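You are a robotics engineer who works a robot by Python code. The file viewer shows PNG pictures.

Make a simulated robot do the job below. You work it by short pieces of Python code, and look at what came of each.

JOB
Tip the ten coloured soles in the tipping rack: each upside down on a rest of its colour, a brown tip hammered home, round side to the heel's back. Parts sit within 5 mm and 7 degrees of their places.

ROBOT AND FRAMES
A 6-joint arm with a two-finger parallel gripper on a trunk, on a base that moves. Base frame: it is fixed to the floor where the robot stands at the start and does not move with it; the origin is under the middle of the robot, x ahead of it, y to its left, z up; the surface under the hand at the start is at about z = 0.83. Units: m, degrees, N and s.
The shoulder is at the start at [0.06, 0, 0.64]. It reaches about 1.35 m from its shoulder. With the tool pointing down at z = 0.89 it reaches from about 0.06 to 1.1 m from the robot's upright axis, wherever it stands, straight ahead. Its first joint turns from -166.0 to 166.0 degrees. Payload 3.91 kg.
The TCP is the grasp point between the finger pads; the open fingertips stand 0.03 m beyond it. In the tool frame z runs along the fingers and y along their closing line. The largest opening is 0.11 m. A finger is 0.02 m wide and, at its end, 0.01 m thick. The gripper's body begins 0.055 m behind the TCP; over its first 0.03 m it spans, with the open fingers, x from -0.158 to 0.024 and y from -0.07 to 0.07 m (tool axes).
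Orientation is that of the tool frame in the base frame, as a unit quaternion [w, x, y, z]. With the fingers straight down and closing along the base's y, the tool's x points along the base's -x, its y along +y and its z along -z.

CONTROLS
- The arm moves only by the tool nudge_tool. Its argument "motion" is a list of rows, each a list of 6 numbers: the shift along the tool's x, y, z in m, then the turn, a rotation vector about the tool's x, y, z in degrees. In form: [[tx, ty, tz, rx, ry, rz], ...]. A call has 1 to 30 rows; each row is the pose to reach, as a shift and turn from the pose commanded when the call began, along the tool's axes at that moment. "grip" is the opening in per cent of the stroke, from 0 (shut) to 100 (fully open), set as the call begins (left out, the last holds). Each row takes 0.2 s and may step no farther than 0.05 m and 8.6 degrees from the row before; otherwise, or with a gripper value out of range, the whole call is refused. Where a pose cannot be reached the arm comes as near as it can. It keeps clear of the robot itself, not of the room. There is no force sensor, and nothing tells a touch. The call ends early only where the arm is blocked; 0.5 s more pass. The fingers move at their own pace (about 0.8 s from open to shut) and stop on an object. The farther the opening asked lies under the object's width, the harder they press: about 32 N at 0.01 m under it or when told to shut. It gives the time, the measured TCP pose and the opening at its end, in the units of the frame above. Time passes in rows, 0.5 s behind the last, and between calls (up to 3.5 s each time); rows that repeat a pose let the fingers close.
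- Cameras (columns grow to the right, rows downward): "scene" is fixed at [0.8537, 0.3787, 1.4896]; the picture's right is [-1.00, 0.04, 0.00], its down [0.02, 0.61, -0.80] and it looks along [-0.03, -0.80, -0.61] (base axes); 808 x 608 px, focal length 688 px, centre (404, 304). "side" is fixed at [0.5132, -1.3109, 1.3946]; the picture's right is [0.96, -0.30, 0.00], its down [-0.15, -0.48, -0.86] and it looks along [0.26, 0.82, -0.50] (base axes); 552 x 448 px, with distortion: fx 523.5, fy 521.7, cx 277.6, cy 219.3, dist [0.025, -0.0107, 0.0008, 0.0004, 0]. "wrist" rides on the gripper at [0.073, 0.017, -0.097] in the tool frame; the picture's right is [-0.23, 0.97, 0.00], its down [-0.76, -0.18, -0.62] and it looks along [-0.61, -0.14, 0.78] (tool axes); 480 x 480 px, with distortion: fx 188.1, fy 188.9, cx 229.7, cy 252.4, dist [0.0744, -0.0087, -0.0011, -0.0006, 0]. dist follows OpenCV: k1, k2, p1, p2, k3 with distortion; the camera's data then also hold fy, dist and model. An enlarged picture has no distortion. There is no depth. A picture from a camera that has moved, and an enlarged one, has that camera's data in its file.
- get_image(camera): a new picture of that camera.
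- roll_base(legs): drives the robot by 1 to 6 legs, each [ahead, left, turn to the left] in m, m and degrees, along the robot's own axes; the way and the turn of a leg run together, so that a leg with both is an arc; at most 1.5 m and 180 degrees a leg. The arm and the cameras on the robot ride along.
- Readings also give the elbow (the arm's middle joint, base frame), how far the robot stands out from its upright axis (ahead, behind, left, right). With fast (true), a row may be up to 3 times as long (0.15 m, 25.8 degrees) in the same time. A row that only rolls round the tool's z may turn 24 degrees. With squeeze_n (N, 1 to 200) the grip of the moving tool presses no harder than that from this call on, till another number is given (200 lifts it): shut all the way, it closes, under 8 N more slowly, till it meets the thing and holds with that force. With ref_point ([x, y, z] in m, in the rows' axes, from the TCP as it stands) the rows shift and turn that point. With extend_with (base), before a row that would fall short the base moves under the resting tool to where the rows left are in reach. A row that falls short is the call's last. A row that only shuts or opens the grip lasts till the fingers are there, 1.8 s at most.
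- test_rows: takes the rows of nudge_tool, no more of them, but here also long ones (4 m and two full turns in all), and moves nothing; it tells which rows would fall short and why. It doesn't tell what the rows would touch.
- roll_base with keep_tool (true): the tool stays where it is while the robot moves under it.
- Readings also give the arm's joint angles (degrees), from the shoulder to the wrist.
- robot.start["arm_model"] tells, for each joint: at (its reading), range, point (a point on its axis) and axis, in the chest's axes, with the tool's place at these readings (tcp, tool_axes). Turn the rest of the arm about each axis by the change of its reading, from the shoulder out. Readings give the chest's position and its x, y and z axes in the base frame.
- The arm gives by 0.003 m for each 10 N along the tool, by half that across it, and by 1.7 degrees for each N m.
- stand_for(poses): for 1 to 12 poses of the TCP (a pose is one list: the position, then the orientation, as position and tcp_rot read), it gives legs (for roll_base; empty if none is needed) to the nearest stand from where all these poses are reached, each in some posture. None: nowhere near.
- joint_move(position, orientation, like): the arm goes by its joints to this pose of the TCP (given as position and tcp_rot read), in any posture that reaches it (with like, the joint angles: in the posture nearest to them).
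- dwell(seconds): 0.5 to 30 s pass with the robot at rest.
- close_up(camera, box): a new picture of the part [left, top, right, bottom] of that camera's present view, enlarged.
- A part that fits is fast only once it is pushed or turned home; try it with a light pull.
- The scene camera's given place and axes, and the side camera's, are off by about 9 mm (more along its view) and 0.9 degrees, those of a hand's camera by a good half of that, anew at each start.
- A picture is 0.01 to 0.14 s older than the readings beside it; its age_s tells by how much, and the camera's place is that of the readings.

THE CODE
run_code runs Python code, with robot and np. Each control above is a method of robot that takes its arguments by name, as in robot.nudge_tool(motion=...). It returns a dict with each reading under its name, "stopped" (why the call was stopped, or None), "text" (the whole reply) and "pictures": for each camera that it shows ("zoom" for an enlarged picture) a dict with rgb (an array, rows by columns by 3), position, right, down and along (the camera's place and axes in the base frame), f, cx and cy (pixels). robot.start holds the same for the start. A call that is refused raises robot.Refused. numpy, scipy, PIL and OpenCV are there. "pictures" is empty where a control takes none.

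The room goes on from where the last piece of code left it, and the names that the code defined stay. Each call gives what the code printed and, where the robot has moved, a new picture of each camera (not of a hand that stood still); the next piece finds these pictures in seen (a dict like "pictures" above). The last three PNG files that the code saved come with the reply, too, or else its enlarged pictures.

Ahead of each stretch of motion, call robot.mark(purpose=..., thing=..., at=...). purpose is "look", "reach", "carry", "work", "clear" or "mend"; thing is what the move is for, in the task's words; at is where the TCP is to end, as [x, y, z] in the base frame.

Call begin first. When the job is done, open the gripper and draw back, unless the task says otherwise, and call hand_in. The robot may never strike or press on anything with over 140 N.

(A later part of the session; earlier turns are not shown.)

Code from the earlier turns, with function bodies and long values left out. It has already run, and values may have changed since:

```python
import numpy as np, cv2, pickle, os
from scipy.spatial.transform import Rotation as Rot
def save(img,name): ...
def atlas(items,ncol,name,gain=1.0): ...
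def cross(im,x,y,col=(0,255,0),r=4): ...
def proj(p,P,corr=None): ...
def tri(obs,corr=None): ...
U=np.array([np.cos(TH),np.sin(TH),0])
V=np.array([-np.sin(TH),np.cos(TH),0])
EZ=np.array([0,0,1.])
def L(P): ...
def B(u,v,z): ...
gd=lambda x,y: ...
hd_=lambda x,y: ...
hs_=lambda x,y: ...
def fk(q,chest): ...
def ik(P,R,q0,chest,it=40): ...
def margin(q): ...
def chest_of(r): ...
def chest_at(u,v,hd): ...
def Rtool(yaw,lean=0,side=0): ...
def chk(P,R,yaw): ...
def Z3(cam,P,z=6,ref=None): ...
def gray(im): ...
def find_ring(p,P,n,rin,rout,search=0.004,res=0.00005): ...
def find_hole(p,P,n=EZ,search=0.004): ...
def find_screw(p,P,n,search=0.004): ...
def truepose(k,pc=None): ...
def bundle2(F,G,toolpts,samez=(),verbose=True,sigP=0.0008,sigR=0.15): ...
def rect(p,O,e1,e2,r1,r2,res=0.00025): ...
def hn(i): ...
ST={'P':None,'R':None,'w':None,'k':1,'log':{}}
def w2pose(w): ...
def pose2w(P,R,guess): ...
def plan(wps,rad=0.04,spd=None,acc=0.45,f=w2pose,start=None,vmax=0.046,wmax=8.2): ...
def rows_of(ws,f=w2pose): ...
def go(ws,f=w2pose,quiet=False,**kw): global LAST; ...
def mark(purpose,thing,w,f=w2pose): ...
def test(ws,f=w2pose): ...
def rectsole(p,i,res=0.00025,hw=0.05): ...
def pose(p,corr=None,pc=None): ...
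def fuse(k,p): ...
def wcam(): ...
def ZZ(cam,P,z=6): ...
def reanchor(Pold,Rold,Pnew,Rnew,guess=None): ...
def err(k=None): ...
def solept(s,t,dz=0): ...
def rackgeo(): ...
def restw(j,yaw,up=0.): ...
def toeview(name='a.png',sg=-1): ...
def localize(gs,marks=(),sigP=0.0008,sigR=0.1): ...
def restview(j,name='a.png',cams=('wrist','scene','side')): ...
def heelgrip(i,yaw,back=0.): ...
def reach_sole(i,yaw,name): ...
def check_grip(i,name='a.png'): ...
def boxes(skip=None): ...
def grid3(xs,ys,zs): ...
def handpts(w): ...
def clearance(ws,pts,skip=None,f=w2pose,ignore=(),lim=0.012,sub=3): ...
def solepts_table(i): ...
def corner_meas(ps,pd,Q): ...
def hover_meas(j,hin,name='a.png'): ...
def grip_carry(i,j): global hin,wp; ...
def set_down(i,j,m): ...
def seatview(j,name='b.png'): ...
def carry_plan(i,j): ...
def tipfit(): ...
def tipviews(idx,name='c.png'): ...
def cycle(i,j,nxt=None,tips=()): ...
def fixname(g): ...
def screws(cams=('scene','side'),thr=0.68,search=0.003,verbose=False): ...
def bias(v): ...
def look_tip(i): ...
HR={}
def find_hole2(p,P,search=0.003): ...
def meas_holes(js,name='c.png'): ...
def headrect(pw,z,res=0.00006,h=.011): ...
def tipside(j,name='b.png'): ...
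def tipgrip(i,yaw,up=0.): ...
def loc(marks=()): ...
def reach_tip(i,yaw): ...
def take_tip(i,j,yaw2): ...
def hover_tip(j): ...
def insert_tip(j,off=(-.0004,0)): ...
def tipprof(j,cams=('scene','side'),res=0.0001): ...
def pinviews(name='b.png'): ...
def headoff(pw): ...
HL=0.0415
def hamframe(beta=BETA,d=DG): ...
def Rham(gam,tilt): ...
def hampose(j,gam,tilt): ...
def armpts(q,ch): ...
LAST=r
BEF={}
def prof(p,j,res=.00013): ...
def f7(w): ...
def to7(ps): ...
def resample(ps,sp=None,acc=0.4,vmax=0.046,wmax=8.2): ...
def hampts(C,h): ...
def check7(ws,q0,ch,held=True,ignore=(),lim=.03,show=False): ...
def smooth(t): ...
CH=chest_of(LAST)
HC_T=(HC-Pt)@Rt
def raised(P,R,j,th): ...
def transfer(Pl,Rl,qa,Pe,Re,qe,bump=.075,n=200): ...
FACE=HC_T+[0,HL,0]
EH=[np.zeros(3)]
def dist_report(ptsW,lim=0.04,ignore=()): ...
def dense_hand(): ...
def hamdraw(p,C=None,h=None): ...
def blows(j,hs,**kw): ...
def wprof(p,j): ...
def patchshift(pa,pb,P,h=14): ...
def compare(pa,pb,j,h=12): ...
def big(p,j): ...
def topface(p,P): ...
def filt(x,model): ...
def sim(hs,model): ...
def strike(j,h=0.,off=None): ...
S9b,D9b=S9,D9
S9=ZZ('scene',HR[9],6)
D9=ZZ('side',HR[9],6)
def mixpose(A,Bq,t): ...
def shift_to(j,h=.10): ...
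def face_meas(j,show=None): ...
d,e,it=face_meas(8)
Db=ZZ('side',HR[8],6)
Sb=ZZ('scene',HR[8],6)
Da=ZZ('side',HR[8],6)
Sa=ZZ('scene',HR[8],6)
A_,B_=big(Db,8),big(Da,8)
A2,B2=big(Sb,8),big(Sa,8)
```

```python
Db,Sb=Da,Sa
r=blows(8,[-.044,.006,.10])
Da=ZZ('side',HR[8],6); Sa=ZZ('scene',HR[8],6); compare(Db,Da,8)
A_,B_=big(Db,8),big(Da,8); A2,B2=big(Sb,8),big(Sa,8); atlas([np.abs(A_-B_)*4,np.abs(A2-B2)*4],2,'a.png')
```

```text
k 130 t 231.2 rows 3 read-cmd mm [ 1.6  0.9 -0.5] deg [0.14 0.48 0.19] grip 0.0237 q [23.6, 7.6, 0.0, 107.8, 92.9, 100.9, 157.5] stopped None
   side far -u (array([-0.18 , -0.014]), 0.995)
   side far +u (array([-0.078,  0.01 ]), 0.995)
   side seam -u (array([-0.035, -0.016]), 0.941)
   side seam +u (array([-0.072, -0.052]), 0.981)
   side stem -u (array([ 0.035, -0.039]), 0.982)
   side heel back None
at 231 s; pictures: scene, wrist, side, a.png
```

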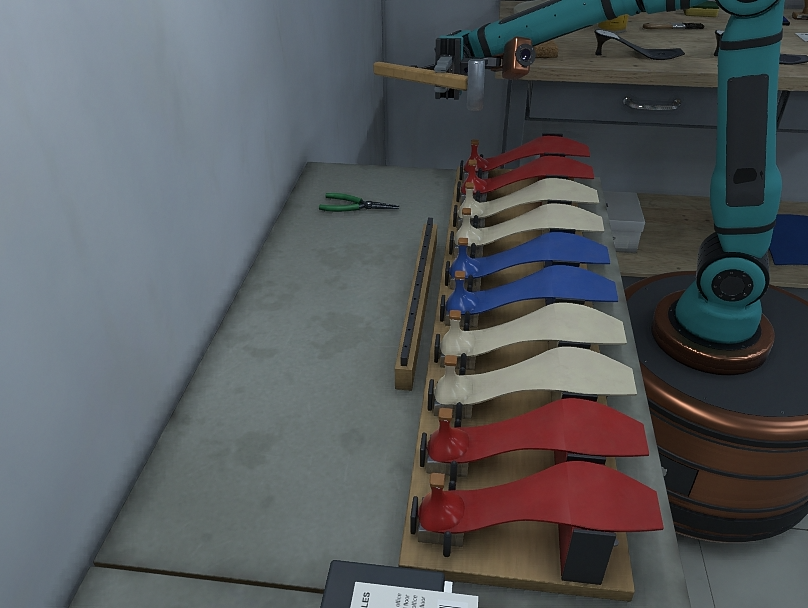

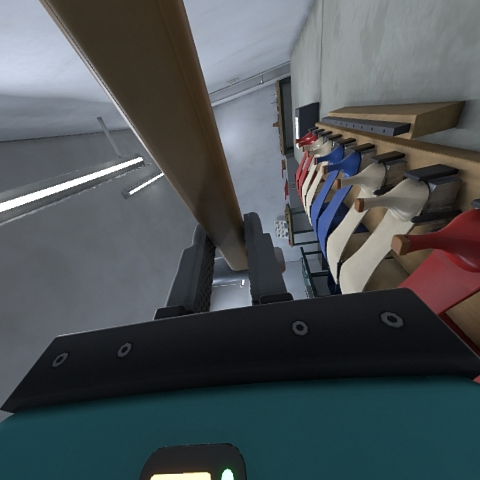

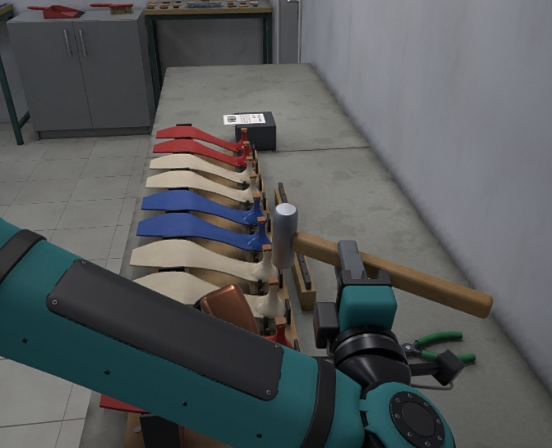

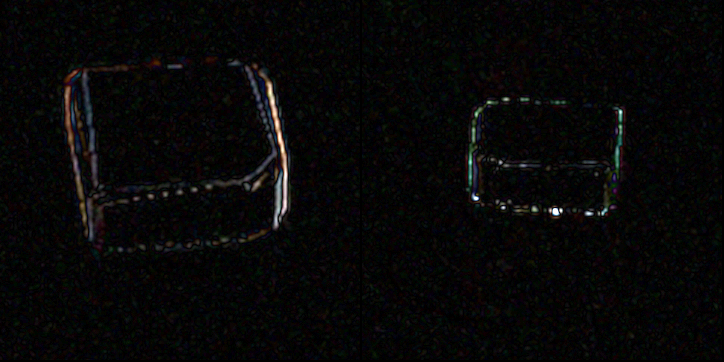

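```python
def snap(j,cams=('side','scene')): return {c:ZZ(c,HR[j],6) for c in cams}
def diffs(b,a,j): 
    out=[]
    for c in b:
        d=np.abs(big(b[c],j)-big(a[c],j)); out.append(cv2.resize(np.clip(d*4,0,255).astype(np.uint8),(240,240),interpolation=cv2.INTER_AREA))
    return out
robot.mark(purpose='work',thing='brown tip',at=[round(float(x),4) for x in strike(7,0)[0]])
go(shift_to(7),f=f7); d,e,it=face_meas(7)
if e<.0007 and np.linalg.norm(d)<.005: EH[0]=EH[0]+d*[.5,.5,1]
b7=snap(7); r=blows(7,[-.034,.016,.10]); a7=snap(7)
atlas(diffs(b7,a7,7)+[cv2.resize(big(a7['side'],7).astype(np.uint8),(240,240))],3,'a.png')
```

```text
k 131 t 232.8 rows 4 read-cmd mm [0.8 0.4 0.9] deg [0.13 0.19 0.13] grip 0.0237 q [14.5, 8.7, 0.0, 106.3, 94.4, 97.9, 157.5] stopped None
face off mm [ 1.4 -0.9  0.7] miss 0.17
k 132 t 233.9 rows 3 read-cmd mm [1.6 0.2 1.4] deg [-0.04  0.18 -0.03] grip 0.0237 q [14.6, 8.6, 0.0, 106.3, 94.2, 97.8, 157.5] stopped None
at 234 s; pictures: scene, wrist, side, a.png
```

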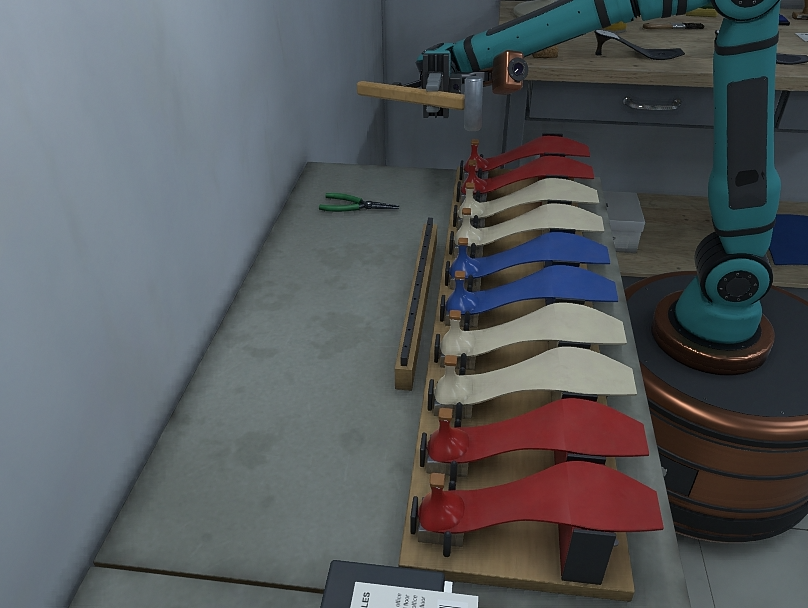

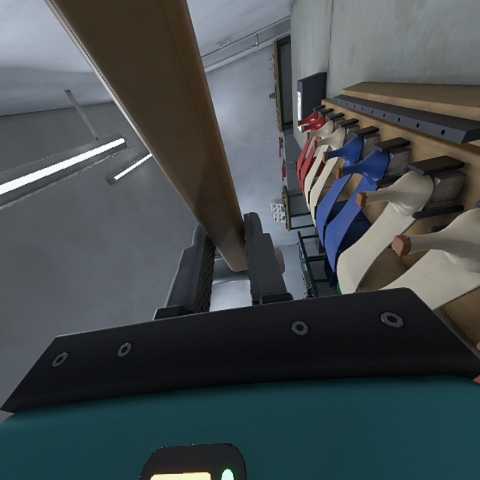

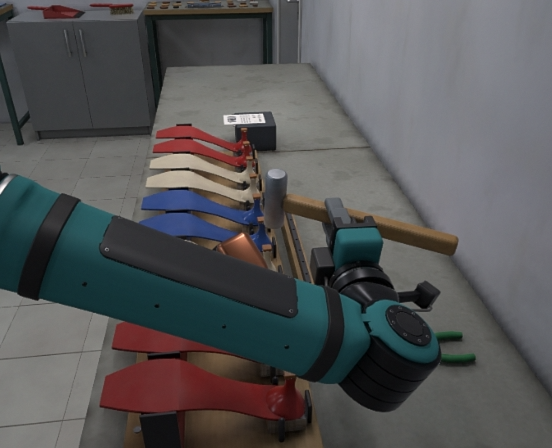

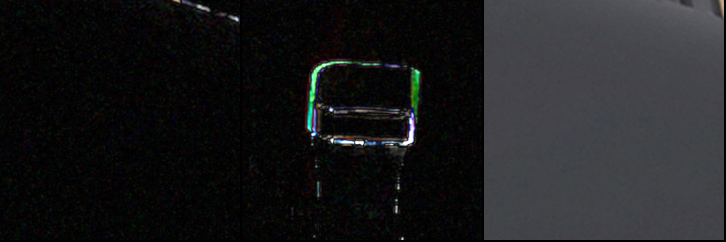

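```python
def tipmotion(pa,pb,j):
    """rigid shift of the tip's outline between two pictures, mm"""
    P=HR[j]+[0,0,.0035]; z=np.linalg.norm(P-pose(pa)[1]); h=int(.0105*pa['f']/z); c=proj(pa,P)
    def g(p):
        M=np.array([[2,0,-(c[0]-h)*2],[0,2,-(c[1]-h*.85)*2]],float); im=cv2.warpAffine(p['rgb'].astype(np.float32),M,(4*h,int(2.9*h)),flags=cv2.INTER_CUBIC)
        return cv2.GaussianBlur(im[...,1]-0.0*im[...,2],(0,0),2)
    W=np.eye(2,3,dtype=np.float32)
    try: cc,W=cv2.findTransformECC(g(pa),g(pb),W,cv2.MOTION_AFFINE,(3,100,1e-7),None,1)
    except Exception: return None
    m=np.array([2*h,1.45*h,1]); d=(W@m-m[:2])/2*z/pa['f']*1000
    return d.round(3),np.degrees([W[1,0],W[0,1]]).round(2),round(cc,4)
print(tipmotion(b7['scene'],a7['scene'],7)); ims=[]
for n in range(2):
    b7=a7; r=blows(7,[-.044,.006,.10]); a7=snap(7,('scene',)); b7={'scene':b7['scene']}
    print(tipmotion(b7['scene'],a7['scene'],7)); ims+=diffs(b7,a7,7)
atlas(ims+[prof(BEF[7]['scene'],7,.00011),prof(a7['scene'],7,.00011)],4,'a.png')
```

```text
(array([0.458, 0.186]), array([-0.29,  1.72], dtype=float32), 0.973)
k 133 t 235.0 rows 3 read-cmd mm [1.6 0.  1. ] deg [ 0.07 -0.04 -0.13] grip 0.0237 q [14.5, 8.7, 0.0, 106.4, 94.4, 97.7, 157.3] stopped None
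(array([0.032, 0.026]), array([-0.02,  0.18], dtype=float32), 0.9875)
k 134 t 236.1 rows 3 read-cmd mm [ 1.6  1.4 -0.3] deg [0.27 0.35 0.3 ] grip 0.0237 q [14.4, 8.7, 0.0, 106.4, 94.4, 98.0, 157.4] stopped None
(array([-0.015,  0.048]), array([-0.01, -0.16], dtype=float32), 0.9931)
at 236 s; pictures: scene, wrist, side, a.png
```

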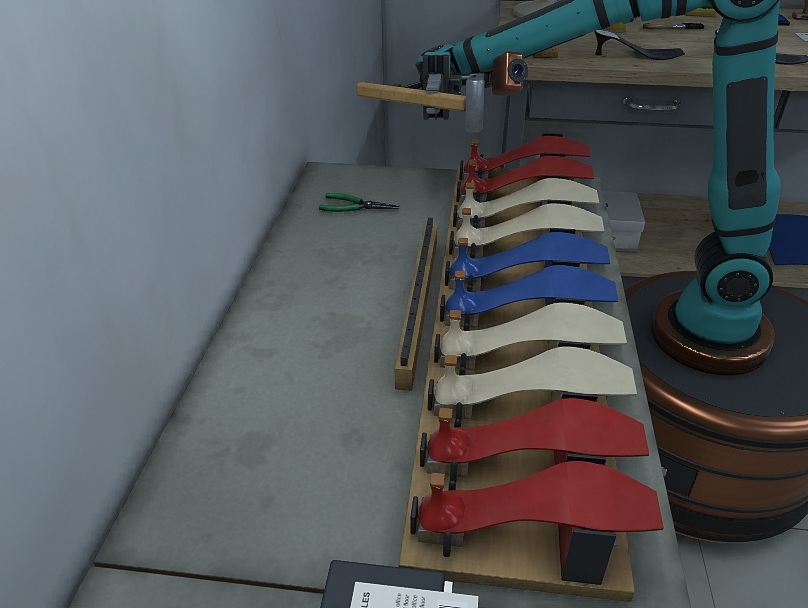

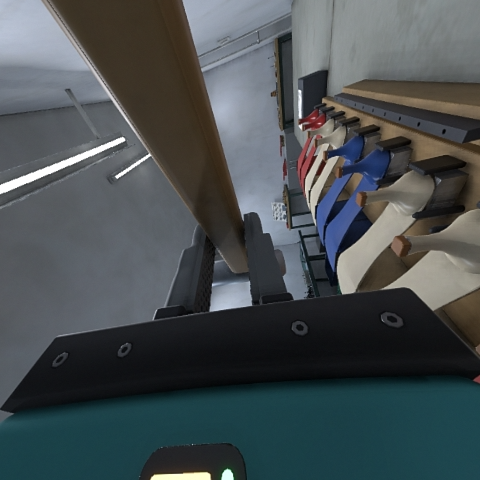

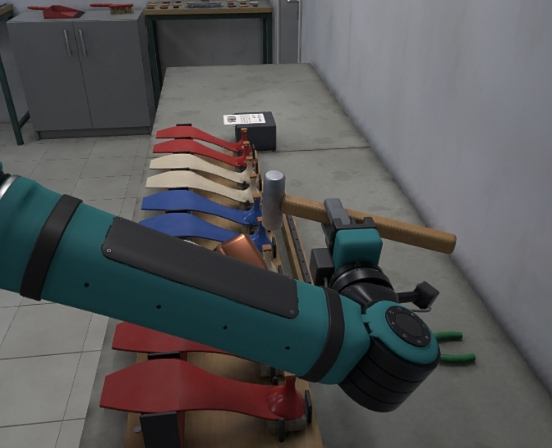

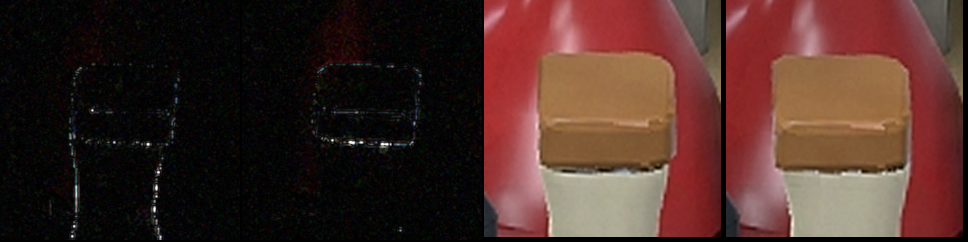

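```python
d,e,it=face_meas(7)
if e<.0007 and np.linalg.norm(d)<.006: EH[0]=EH[0]+d
def drawn(j):
    dr=B(.9,-.4,0); ps=[strike(j,h) for h in(-.044,.006,.10)]
    ps=[(P+dr*s,R) for (P,R),s in zip(ps,(-.002,.011,0))]
    return go(to7(ps),f=f7,fast=True)
b7=a7; Wb_=ZZ('wrist',HR[7],6); drawn(7); a7=snap(7,('scene',)); Wa_=ZZ('wrist',HR[7],6)
print(tipmotion(b7['scene'],a7['scene'],7))
atlas(diffs(b7,a7,7)+[prof(b7['scene'],7,.00011),prof(a7['scene'],7,.00011)],3,'a.png'); atlas([big(Wb_,7),big(Wa_,7)],2,'b.png')
```

```text
face off mm [-2.4 -1.4 -1. ] miss 0.07
k 135 t 237.2 rows 3 read-cmd mm [ 0.9 -3.5 -0.8] deg [-0.04  0.18 -0.03] grip 0.0237 q [14.5, 8.8, 0.0, 106.2, 94.4, 97.9, 157.5] stopped None
(array([-0.026, -0.03 ]), array([ 0.04, -0.  ], dtype=float32), 0.9976)
at 237 s; pictures: scene, wrist, side, a.png, b.png
```

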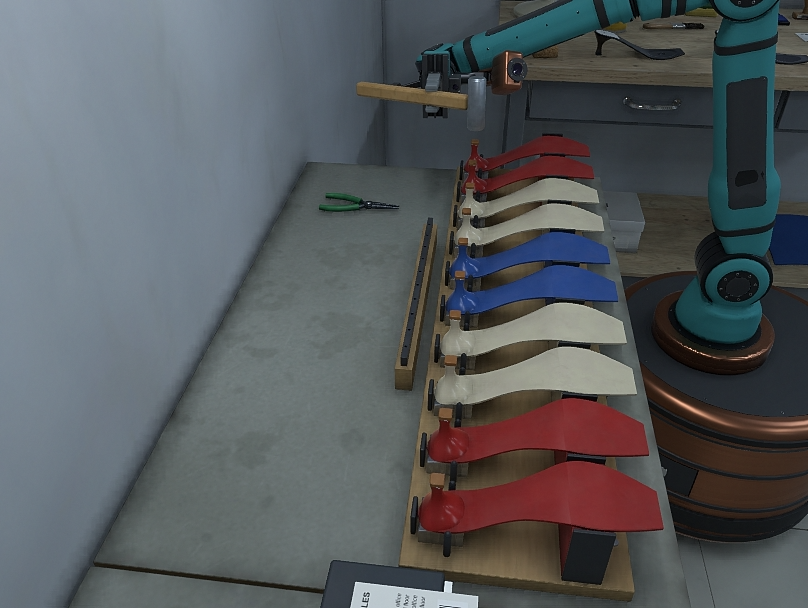

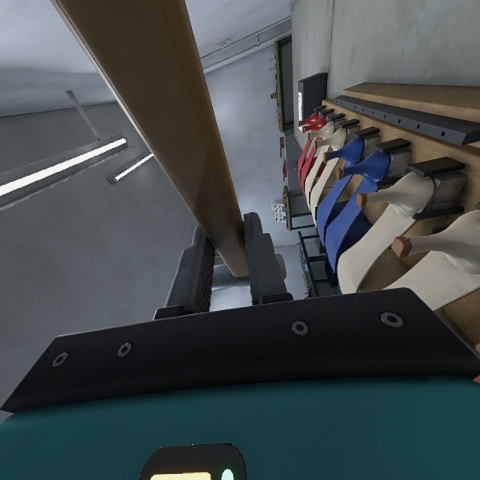

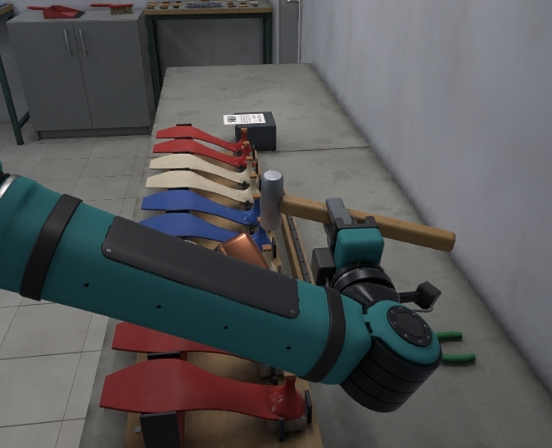

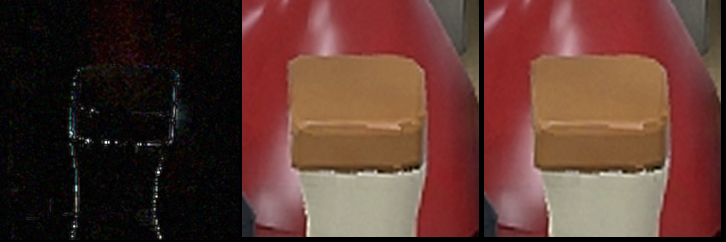

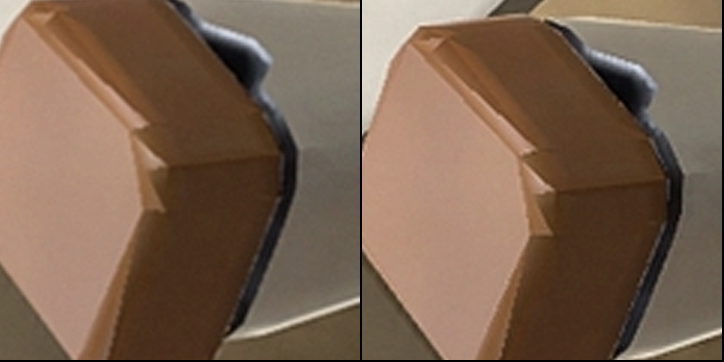

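```python
def hampose_meas(name='a.png'):
    d,e,it=face_meas(0); top=ST['P']+ST['R']@(HC_T-[0,HL,0])+EH[0]+d
    pw=ZZ('wrist',ST['P']+ST['R']@[-.02,0,.035],2); Pt,Rt=truepose(ST['k'])
    print('head top in tool',((top-Pt)@Rt*1000).round(1))
    ims=[]
    for c in('side','scene'):
        p=ZZ(c,Pt+Rt@[0.02,-.012,.0],3.2); im=np.clip(rect(p,Pt+Rt@[0,-.012,0],Rt[:,0],-Rt[:,2],(-.10,.18),(-.10,.09),.0004)*1.4,0,255).astype(np.uint8)
        for x,z in((-.01,.03),(.01,.03),(0,0)): cross(im,(x+.10)/.0004,(.10-z)/.0004,r=3)
        ims.append(im)
    save(ims[0],name); save(ims[1],'b.png'); return top,Pt,Rt
top,Pt,Rt=hampose_meas(); print(HC_T*1000)
```

```text
face off mm [-3.2  0.3 -1.4] miss 1.43
head top in tool [-74.6 -39.4  63.7]
[-68.8822   0.      63.7964]
at 237 s; pictures: a.png, b.png
```

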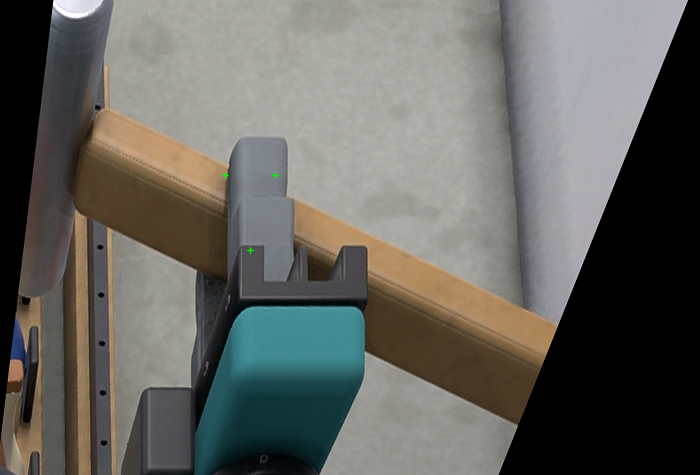

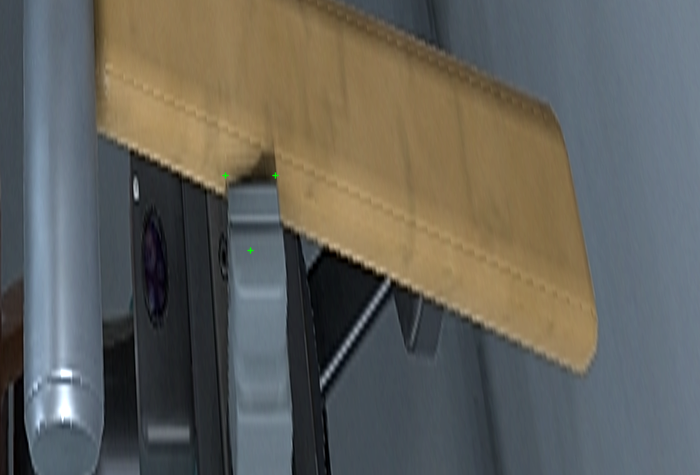

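```python
import inspect, os
print('EH before',L(EH[0])*1000)
old=EH[0].copy()
EH[0]=old+B(-.003,0,-.0005)
d,e,it=face_meas(7)
if e<.0007: EH[0]=EH[0]+d
d,e,it=face_meas(7)
print('EH',L(EH[0])*1000)
save(np.hstack([cv2.resize(i,(440,440)) for i in it]),'c.png')
top,Pt,Rt=hampose_meas('a.png')
```

```text
EH before [-2.1949 -3.6418 -0.0805]
face off mm [-0.2  0.9 -1.2] miss 1.53
face off mm [-0.2  0.9 -1.2] miss 1.53
EH [-5.1949 -3.6418 -0.5805]
face off mm [-0.2  0.9 -1.2] miss 1.53
head top in tool [-74.5 -39.   64.3]
at 237 s; pictures: c.png, a.png, b.png
```

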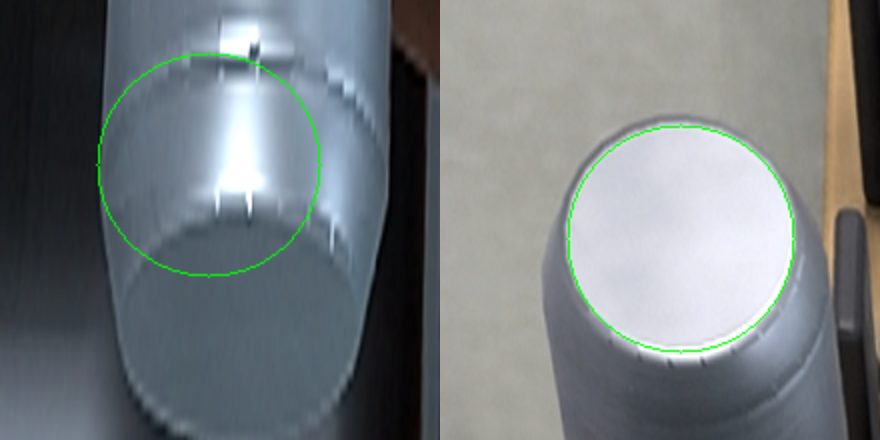

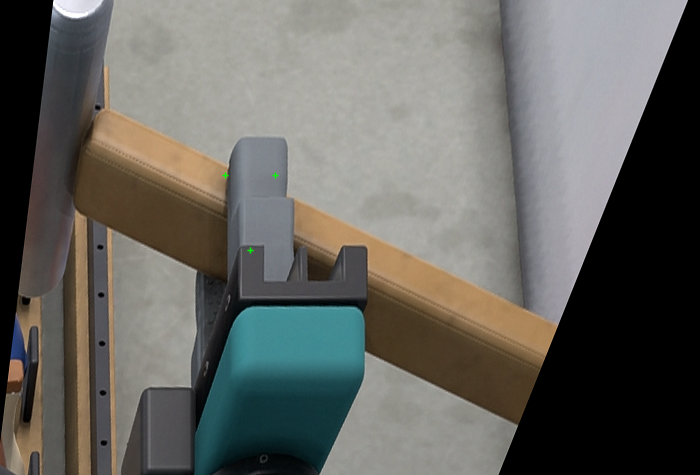

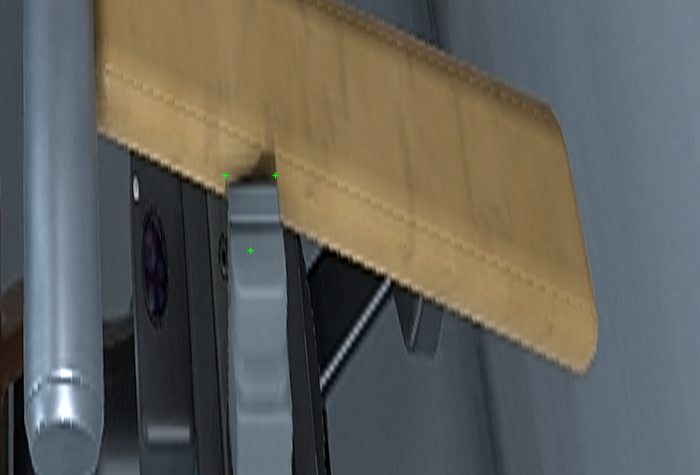

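```python
P=ST['P']+ST['R']@(HC_T-[0,HL,0])+EH[0]; n=-ST['R'][:,1]
print(L(P),L(n),HL)
ims=[]
for c in ('scene','side'):
    p=ZZ(c,P,6); e1=np.cross(n,V); e1/=np.linalg.norm(e1); e2=np.cross(n,e1)
    im=np.clip(rect(p,P,e1,e2,(-.04,.04),(-.04,.04),.00016)*1.4,0,255).astype(np.uint8); cross(im,250,250); ims.append(im)
    print(c,L(e1),L(e2),L(pose(p)[1]))
save(np.hstack(ims),'a.png')
Pm=ST['P']+ST['R']@HC_T+EH[0]
p=ZZ('scene',Pm,4.5); save(np.clip(p['rgb']*1.4,0,255).astype(np.uint8),'b.png')
p=ZZ('side',Pm,3); save(np.clip(p['rgb']*1.2,0,255).astype(np.uint8),'c.png')
```

```text
[ 0.8028 -0.5868  1.1028] [ 0.0341 -0.1233  0.9918] 0.0415
scene [-0.9994 -0.      0.0343] [-0.0042 -0.9924 -0.1232] [0.7777 0.5197 1.4895]
side [-0.9994 -0.      0.0343] [-0.0042 -0.9924 -0.1232] [ 0.731  -1.2024  1.398 ]
at 237 s; pictures: a.png, b.png, c.png
```

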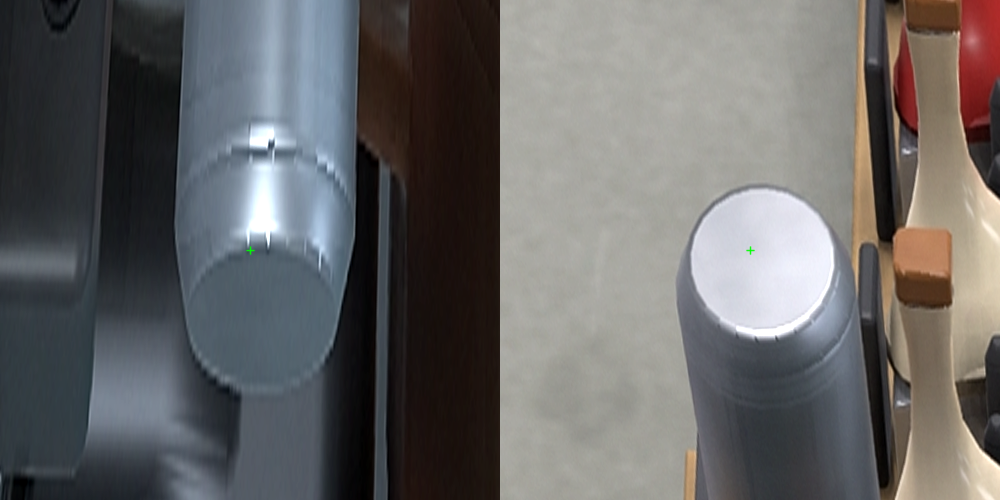

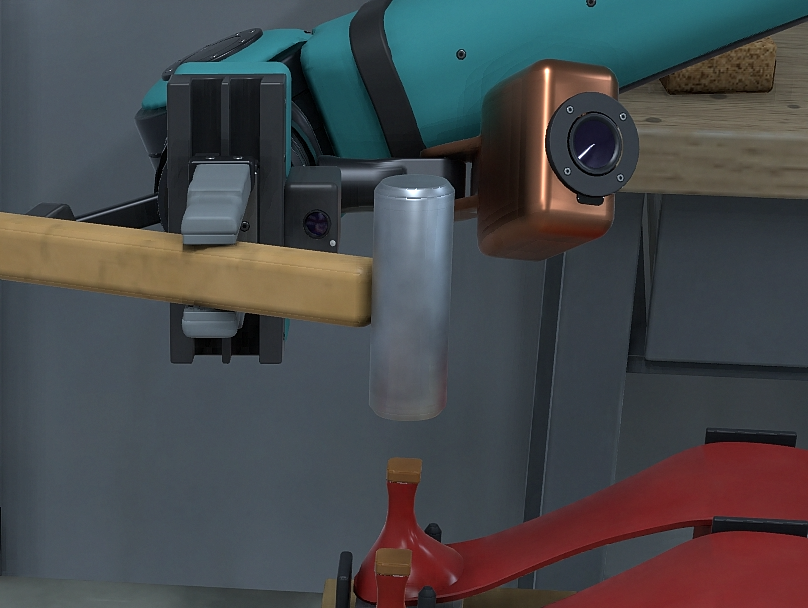

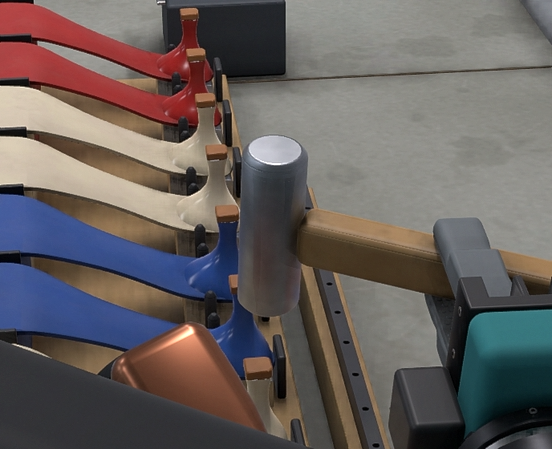

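```python
def face_meas(j=0,show=None):
    P=ST['P']+ST['R']@(HC_T-[0,HL,0])+EH[0]; n=-ST['R'][:,1]; e1=np.cross(n,V); e1/=np.linalg.norm(e1); e2=np.cross(n,e1)
    res=.0002; hh=.044; c0=220; a=np.linspace(0,2*np.pi,72,endpoint=False); ca,sa=np.cos(a),np.sin(a); D={}
    for c in('side','scene'):
        p=ZZ(c,P,6); im=rect(p,P,e1,e2,(-hh,hh),(-hh,hh),res); g=cv2.GaussianBlur(im.astype(np.float32).mean(-1),(0,0),1.2)
        D[c]=(p,im,cv2.Sobel(g,cv2.CV_32F,1,0),cv2.Sobel(g,cv2.CV_32F,0,1),g)
    def sc(c,dx,dy,r_):
        p,im,gx,gy,g=D[c]; X=np.round(c0+dx+r_/res*ca).astype(int); Y=np.round(c0+dy+r_/res*sa).astype(int)
        if min(X.min(),Y.min())<0 or max(X.max(),Y.max())>=gx.shape[0]: return -1
        s=np.sqrt(np.abs(gx[Y,X]*ca+gy[Y,X]*sa)).mean()
        X2=np.round(c0+dx+.8*r_/res*ca).astype(int); Y2=np.round(c0+dy+.8*r_/res*sa).astype(int)
        return s-.08*g[Y2,X2].std()
    b=max((sc('side',dx,dy,r_),dx,dy,r_) for r_ in(.0108,.0112,.0116) for dx in range(-36,37) for dy in range(-40,41))
    Qs=P+b[1]*res*e1+b[2]*res*e2; ts=pose(D['side'][0])[1]; tc=pose(D['scene'][0])[1]; ray=(Qs-ts)/np.linalg.norm(Qs-ts); best=(-9,)
    for s in np.arange(-.016,.016,.0001):
        Q=Qs+ray*s; k=((P-tc)@n)/((Q-tc)@n); Qp=tc+(Q-tc)*k; x,y=(Qp-P)@e1/res,(Qp-P)@e2/res
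        for ddx in range(-5,6):
            for r_ in(.0112,.0116): best=max(best,(sc('scene',x+ddx,y,r_),x+ddx,y,r_))
    Qc=P+best[1]*res*e1+best[2]*res*e2; it=[]
    for c,bb in(('scene',best),('side',b)):
        im=np.clip(D[c][1]*1.4,0,255).astype(np.uint8); cv2.circle(im,(c0+int(bb[1]),c0+int(bb[2])),int(bb[3]/res),(0,255,0),1); it.append(np.ascontiguousarray(im[c0+int(bb[2])-100:c0+int(bb[2])+100,c0+int(bb[1])-100:c0+int(bb[1])+100]))
    Q,e=tri([(D['scene'][0],proj(D['scene'][0],Qc)),(D['side'][0],proj(D['side'][0],Qs))]); d=Q-P
    print('face off mm',(L(d)*1000).round(1),'miss',round(e[0]*1000,2),'scores',round(b[0],2),round(best[0],2))
    return d,e[0],it
d,e,it=face_meas(7); save(np.hstack([cv2.resize(i,(400,400)) for i in it]),'a.png')
Pt,Rt=truepose(ST['k']); top=ST['P']+ST['R']@(HC_T-[0,HL,0])+EH[0]+d
print('top in tool',((top-Pt)@Rt*1000).round(1),'HC_T',HC_T,'FACE',FACE, 'true-cmd',L(Pt-ST['P'])*1000, np.degrees(Rot.from_matrix(Rt@ST['R'].T).as_rotvec())@np.c_[U,V,EZ])
```

```text
face off mm [-2.4 -4.3  1.1] miss 0.1 scores 10.94 4.77
top in tool [-76.9 -41.9  59.4] HC_T [-0.0689  0.      0.0638] FACE [-0.0689  0.0415  0.0638] true-cmd [ 0.1186 -3.5368  0.1261] [ 0.0371  0.1634 -0.111 ]
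at 237 s; pictures: a.png
```

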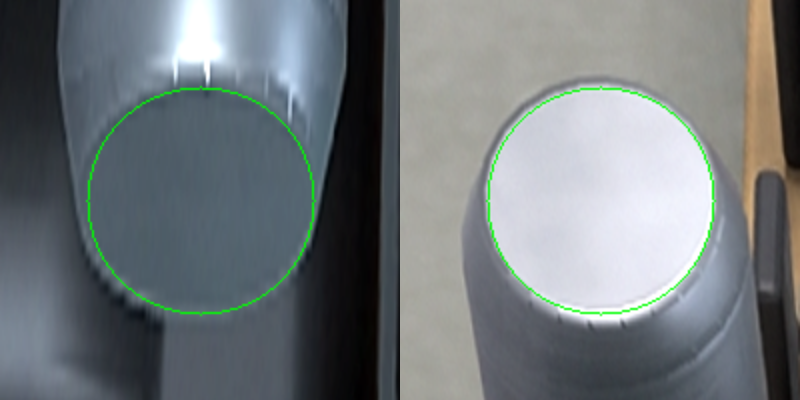

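```python
EH[0]=EH[0]+d
print('EH',L(EH[0])*1000)
def fix(j):
    d,e,it=face_meas(j)
    if e<.0007: EH[0]=EH[0]+d
    Pt,Rt=truepose(ST['k']); top=ST['P']+ST['R']@(HC_T-[0,HL,0])+EH[0]; t=(top-Pt)@Rt
    print('  top in tool',(t*1000).round(1)); return d,e,it
def chk(j):
    ws=to7([strike(j,h) for h in(.10,.05,0,-.019)])
    q=np.array(LAST['r']['joint angles'] if isinstance(LAST,dict) and 'r' in LAST else ST['q'],float)
    return check7(ws,q,CH,held=False,lim=.04)
print(type(LAST), list(LAST.keys()) if isinstance(LAST,dict) else len(LAST), ST.keys())
```

```text
EH [-7.5887 -7.9832  0.482 ]
<class 'dict'> ['stopped', 'text', 'time_s', 'position', 'tcp_rot', 'grip_width', 'joint angles', 'elbow', "joints allow a turn about the tool's z of", 'robot x, y, heading', 'stands out', 'chest position', 'chest axes', 'pictures'] dict_keys(['P', 'R', 'w', 'k', 'log'])
at 237 s; pictures: none, as the robot has not moved
```

```python
def chk(j,extra=np.zeros(3)):
    q=np.array(LAST['joint angles'],float); out={}
    for h in(.10,0,-.019):
        P,R=strike(j,h,EH[0]+extra)
        for t in np.linspace(0,1,8)[1:]:
            P0,R0=fk(q,CH); q,e=ik(*mixpose((P0,R0),(P,R),t),q,CH)
        pts={k:P+x@R.T for k,x in handpts(.022).items()}; pts.update(armpts(q,CH))
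        for k,v in dist_report(pts,.04,()).items():
            if v[0]<out.get(k,(999,))[0]: out[k]=v+(h,)
    print(j,q.round(0),round(e,5),out)
for j in range(9,-1,-1): chk(j)
print('with more slip')
for j in (3,0): chk(j,B(-.015,-.015,0))
```

```text
Traceback (most recent call last):
  File "code111", line 11, in <module>
    for j in range(9,-1,-1): chk(j)
                             ~~~^^^
  File "code111", line 6, in chk
    P0,R0=fk(q,CH); q,e=ik(*mixpose((P0,R0),(P,R),t),q,CH)
    ^^^^^
ValueError: too many values to unpack (expected 2)
at 237 s; pictures: none, as the robot has not moved
```

```python
def chk(j,extra=np.zeros(3)):
    q=np.array(LAST['joint angles'],float); out={}
    for h in(.10,0,-.019):
        P,R=strike(j,h,EH[0]+extra); A=fk(q,CH)[:2]
        for t in np.linspace(0,1,8)[1:]: q,e=ik(*mixpose(A,(P,R),t),q,CH)
        pts={k:P+x@R.T for k,x in handpts(.022).items()}; pts.update(armpts(q,CH))
        for k,v in dist_report(pts,.04,()).items():
            if v[0]<out.get(k,(999,))[0]: out[k]=v+(h,)
    print(j,q.round(0),round(e,5),out)
for j in range(9,-1,-1): chk(j)
print('with more slip')
for j in (3,0): chk(j,B(-.015,-.015,0))
```

```text
9 [ 32.   9.   0. 114.  83.  94. 146.] 0.0 {}
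8 [ 22.  10.   0. 112.  83.  94. 146.] 0.0 {'rail': (21, 'rbell9', -0.019), 'block': (18, 'rheel9', -0.019), 'copper': (3, 'rsoleA9', -0.019)}
7 [ 13.  12.   0. 110.  85.  92. 147.] 0.0 {'rail': (32, 'anvils', -0.019), 'block': (26, 'rheel8', -0.019), 'copper': (13, 'rsoleA8', -0.019), 'wrist': (30, 'rheel9', -0.019), 'j6': (37, 'rheel9', -0.019)}
6 [  5.  13.   0. 109.  88.  86. 148.] 0.0 {'block': (30, 'rheel7', -0.019), 'copper': (8, 'rheel8', -0.019), 'forearm': (28, 'rheel9', -0.019), 'j6': (28, 'rheel9', -0.019), 'mount': (40, 'strip', -0.019), 'rail': (36, 'anvils', -0.019), 'wrist': (37, 'rheel8', -0.019)}
5 [ -3.  14.   0. 106.  91.  80. 148.] 0.0 {'rail': (14, 'strip', -0.019), 'block': (31, 'rheel6', -0.019), 'copper': (7, 'rheel7', -0.019), 'forearm': (30, 'rheel8', -0.019), 'j6': (31, 'rheel8', -0.019), 'mount': (39, 'strip', -0.019), 'wrist': (40, 'rheel7', -0.019)}
4 [-10.  17.   0. 103.  95.  74. 149.] 0.0 {'rail': (14, 'strip', -0.019), 'block': (31, 'rheel5', -0.019), 'copper': (7, 'rheel6', -0.019), 'forearm': (31, 'rheel7', -0.019), 'j6': (27, 'strip', -0.019), 'mount': (39, 'strip', -0.019), 'wrist': (31, 'strip', -0.019)}
3 [-17.  20.   0.  98.  97.  69. 150.] 1e-05 {'rail': (14, 'strip', -0.019), 'copper': (6, 'rheel5', -0.019), 'mount': (39, 'strip', -0.019), 'block': (33, 'rheel4', -0.019), 'wrist': (32, 'strip', -0.019), 'forearm': (33, 'rheel6', -0.019), 'j6': (29, 'strip', -0.019)}
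2 [-23.  24.   0.  92.  99.  64. 152.] 1e-05 {'rail': (14, 'strip', -0.019), 'copper': (7, 'rheel4', -0.019), 'forearm': (32, 'rheel5', -0.019), 'mount': (39, 'strip', -0.019), 'block': (33, 'rheel3', -0.019), 'wrist': (32, 'strip', -0.019), 'j6': (30, 'strip', -0.019)}
1 [-28.  29.   0.  84. 100.  58. 154.] 1e-05 {'rail': (17, 'strip', -0.019), 'copper': (7, 'rheel3', -0.019), 'forearm': (30, 'rheel4', -0.019), 'j6': (30, 'strip', -0.019), 'block': (33, 'rheel2', -0.019), 'wrist': (32, 'strip', -0.019)}
0 [-32.  35.   0.  74. 100.  54. 158.] 1e-05 {'block': (32, 'rheel1', -0.019), 'copper': (7, 'rheel2', -0.019), 'forearm': (27, 'rheel3', -0.019), 'j6': (32, 'rheel3', -0.019), 'rail': (39, 'anvils', -0.019), 'wrist': (36, 'strip', -0.019)}
with more slip
3 [-17.  22.   0.  95.  97.  69. 151.] 1e-05 {'rail': (14, 'strip', -0.019), 'copper': (9, 'rheel4', -0.019), 'mount': (39, 'strip', -0.019), 'wrist': (35, 'strip', -0.019), 'forearm': (40, 'rheel6', -0.019), 'j6': (36, 'strip', -0.019)}
0 [-32.  37.   0.  70.  99.  53. 160.] 1e-05 {'copper': (9, 'rheel1', -0.019), 'forearm': (31, 'rheel3', -0.019)}
at 237 s; pictures: none, as the robot has not moved
```

```python
j=6
robot.mark(purpose='work',thing='brown tip',at=list(strike(j,0)[0]))
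go(shift_to(j),f=f7,squeeze_n=200)
d,e,it=fix(j)
S={}; S[j]=[snap(j)]
save(np.hstack([cv2.resize(i,(300,300)) for i in it]),'a.png')
```

```text
k 136 t 238.8 rows 4 read-cmd mm [-0.3  0.   0.9] deg [0.3  0.24 0.25] grip 0.0237 q [5.8, 10.2, 0.0, 104.4, 97.3, 92.1, 157.2] stopped None
face off mm [-0.5  2.   0.9] miss 0.0 scores 10.37 6.14
  top in tool [-77.  -41.8  58.8]
at 239 s; pictures: scene, wrist, side, a.png
```

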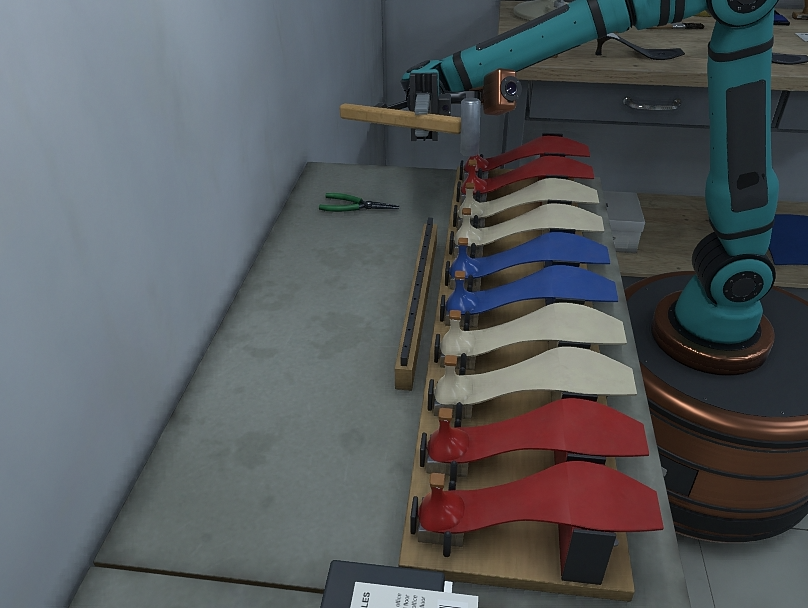

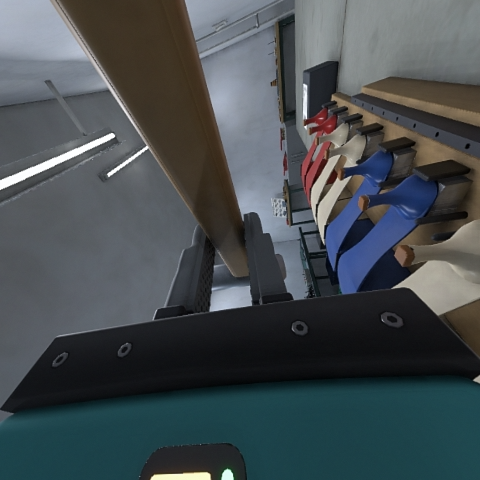

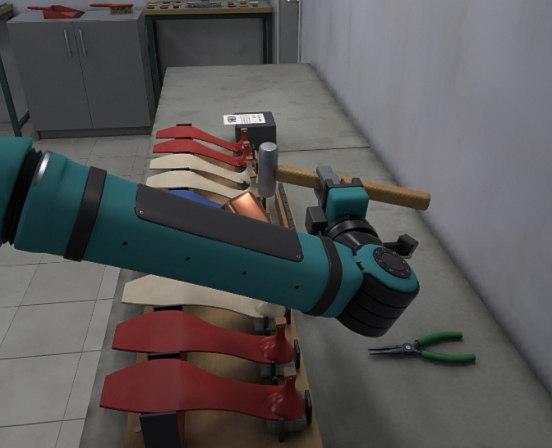

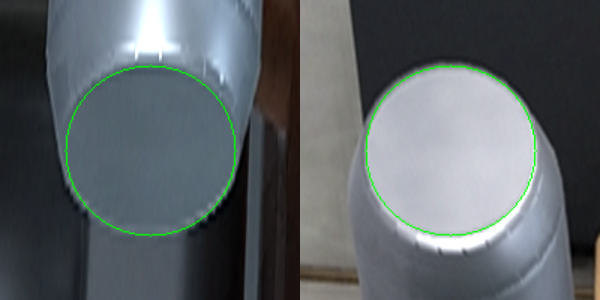

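```python
def hit(j,n=1,cams=('scene',)):
    for i in range(n):
        blows(j,[-.044,.006,.10],quiet=True)
        r=LAST; print('blow',j,'t',round(r['time_s'],1),'grip',r['grip_width'],'stopped',r['stopped'])
        if r['stopped']: raise RuntimeError('stopped')
        S[j].append(snap(j,cams)); print('  tip',tipmotion(S[j][-2]['scene'],S[j][-1]['scene'],j))
        fix(j)
def sheet(j,name='a.png'):
    top=[cv2.resize(np.clip(big(s['scene'],j)*1.5,0,255).astype(np.uint8),(240,240),interpolation=cv2.INTER_AREA) for s in S[j]]
    bot=[np.zeros((240,240,3),np.uint8)]+[diffs({'scene':a['scene']},{'scene':b['scene']},j)[0] for a,b in zip(S[j][:-1],S[j][1:])]
    save(np.vstack([np.hstack(top),np.hstack(bot)]),name)
hit(6,3); sheet(6)
```

```text
blow 6 t 240.0 grip 0.0237 stopped None
  tip (array([ 0.064, -0.001]), array([-0.21,  0.08], dtype=float32), 0.9861)
face off mm [-1.4 -0.4 -2.4] miss 0.0 scores 9.74 5.7
  top in tool [-78.5 -41.8  59.4]
blow 6 t 241.1 grip 0.0237 stopped None
  tip (array([0.09 , 0.039]), array([-0.2 ,  0.74], dtype=float32), 0.9941)
face off mm [-1.6 -0.5 -1.4] miss 0.1 scores 10.1 5.44
  top in tool [-79.4 -40.1  56.3]
blow 6 t 242.2 grip 0.0238 stopped None
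  tip (array([ 0.013, -0.024]), array([0.19, 0.02], dtype=float32), 0.9952)
face off mm [ 1.5 -2.4  1. ] miss 0.19 scores 9.95 5.32
  top in tool [-79.8 -42.2  56.3]
at 242 s; pictures: scene, wrist, side, a.png
```

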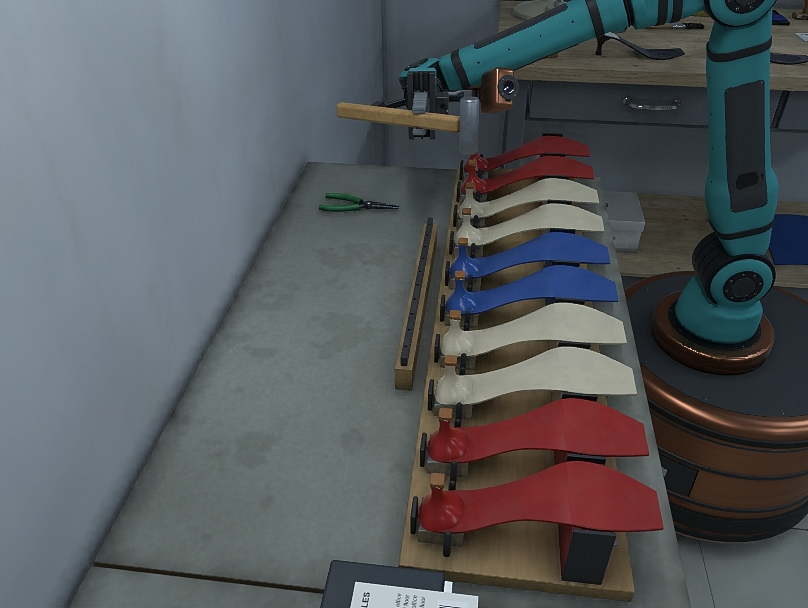

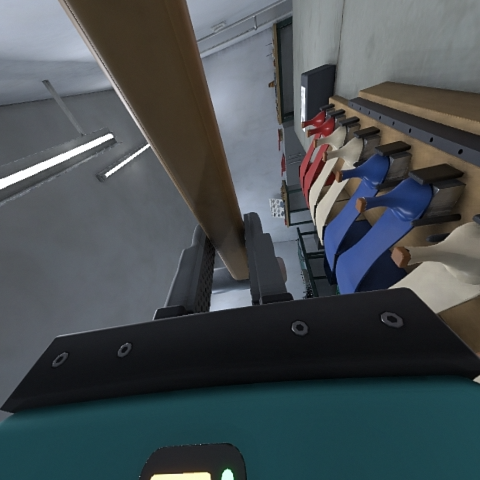

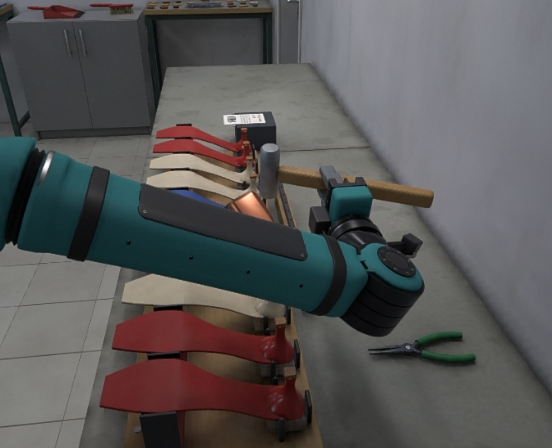

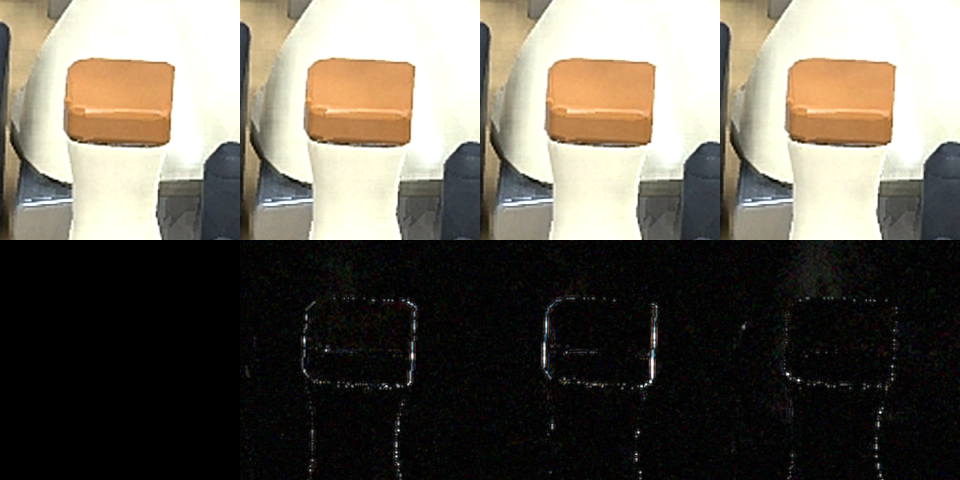

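```python
def handle_view(name='a.png'):
    d,e,it=fix(0)
    Pt,Rt=truepose(ST['k']); ims=[]
    for c in('side','scene'):
        p=ZZ(c,Pt+Rt@[0.03,-.012,.01],3.0); im=np.clip(rect(p,Pt+Rt@[0,-.0119,0],Rt[:,0],-Rt[:,2],(-.11,.19),(-.08,.07),.0003)*1.4,0,255).astype(np.uint8)
        for x,z in((-.01,.03),(.01,.03),(0,0),(-.01,0),(.01,0)): cross(im,(x+.11)/.0003,(.08-z)/.0003,r=3)
        ims.append(im)
    save(np.vstack(ims),name)
handle_view()
```

```text
face off mm [ 0.   0.1 -0. ] miss 0.2 scores 9.82 5.7
  top in tool [-79.8 -42.1  56.4]
at 242 s; pictures: a.png
```

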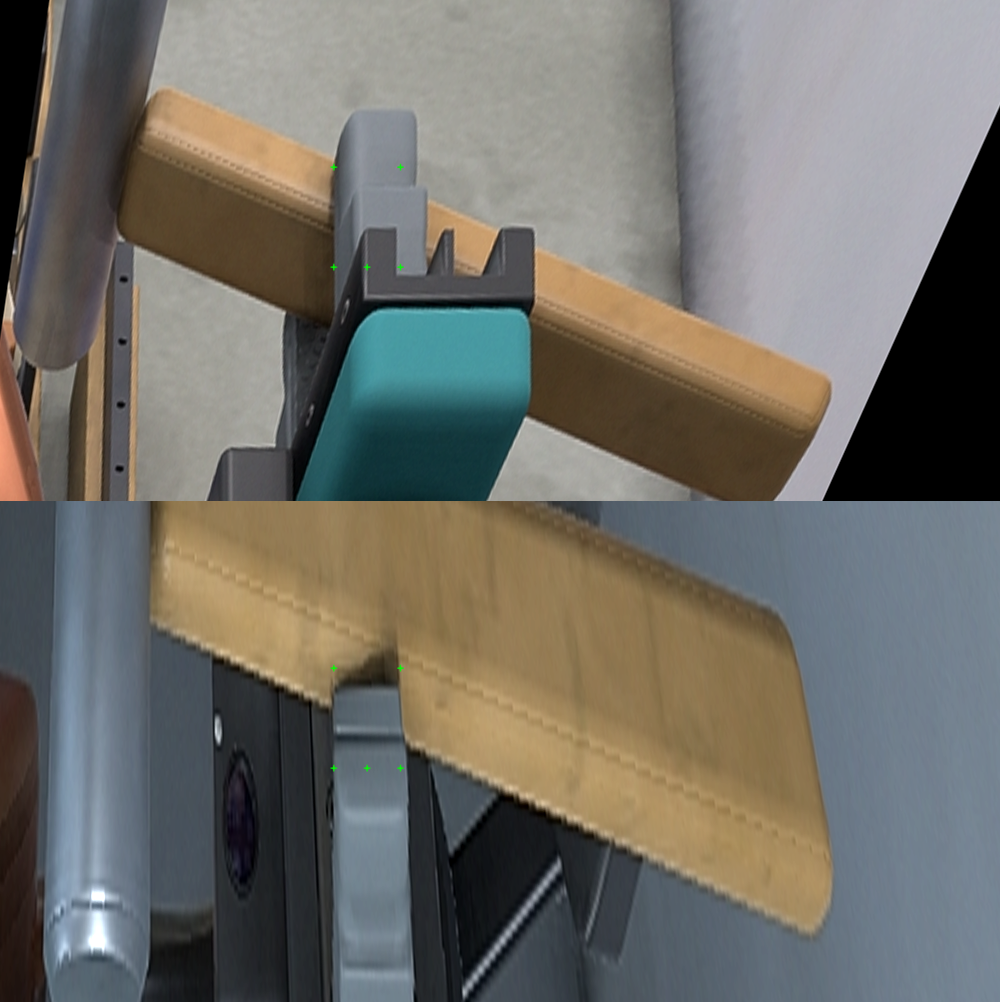

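```python
def nxt(j,n=3):
    robot.mark(purpose='work',thing='brown tip',at=list(strike(j,0)[0]))
    go(shift_to(j),f=f7); fix(j); S[j]=[snap(j,('scene',))]
    hit(j,n); sheet(j)
nxt(5)
```

```text
k 140 t 243.5 rows 4 read-cmd mm [-0.7  0.7  0.9] deg [ 0.3   0.29 -0.18] grip 0.0238 q [-2.1, 11.8, 0.0, 102.1, 100.2, 85.4, 157.0] stopped None
face off mm [-0.9  0.2  2.6] miss 0.0 scores 9.8 6.25
  top in tool [-79.6 -41.9  54.9]
blow 5 t 244.7 grip 0.0238 stopped None
  tip (array([-0.021,  0.012]), array([-0.13,  0.17], dtype=float32), 0.995)
face off mm [ 1.   1.  -1.8] miss 0.2 scores 9.28 7.27
  top in tool [-80.  -41.6  55.1]
blow 5 t 245.8 grip 0.0238 stopped None
  tip (array([-0.087,  0.057]), array([-1.79,  4.5 ], dtype=float32), 0.9896)
face off mm [-2.6 -2.9  2. ] miss 0.0 scores 9.86 5.52
  top in tool [-82.  -42.3  53.3]
blow 5 t 246.9 grip 0.0239 stopped None
  tip (array([-0.148, -0.081]), array([-2.99,  6.55], dtype=float32), 0.9859)
face off mm [-3.2 -1.7 -1.5] miss 0.2 scores 9.44 7.25
  top in tool [-85.6 -41.4  52.7]
at 247 s; pictures: scene, wrist, side, a.png
```

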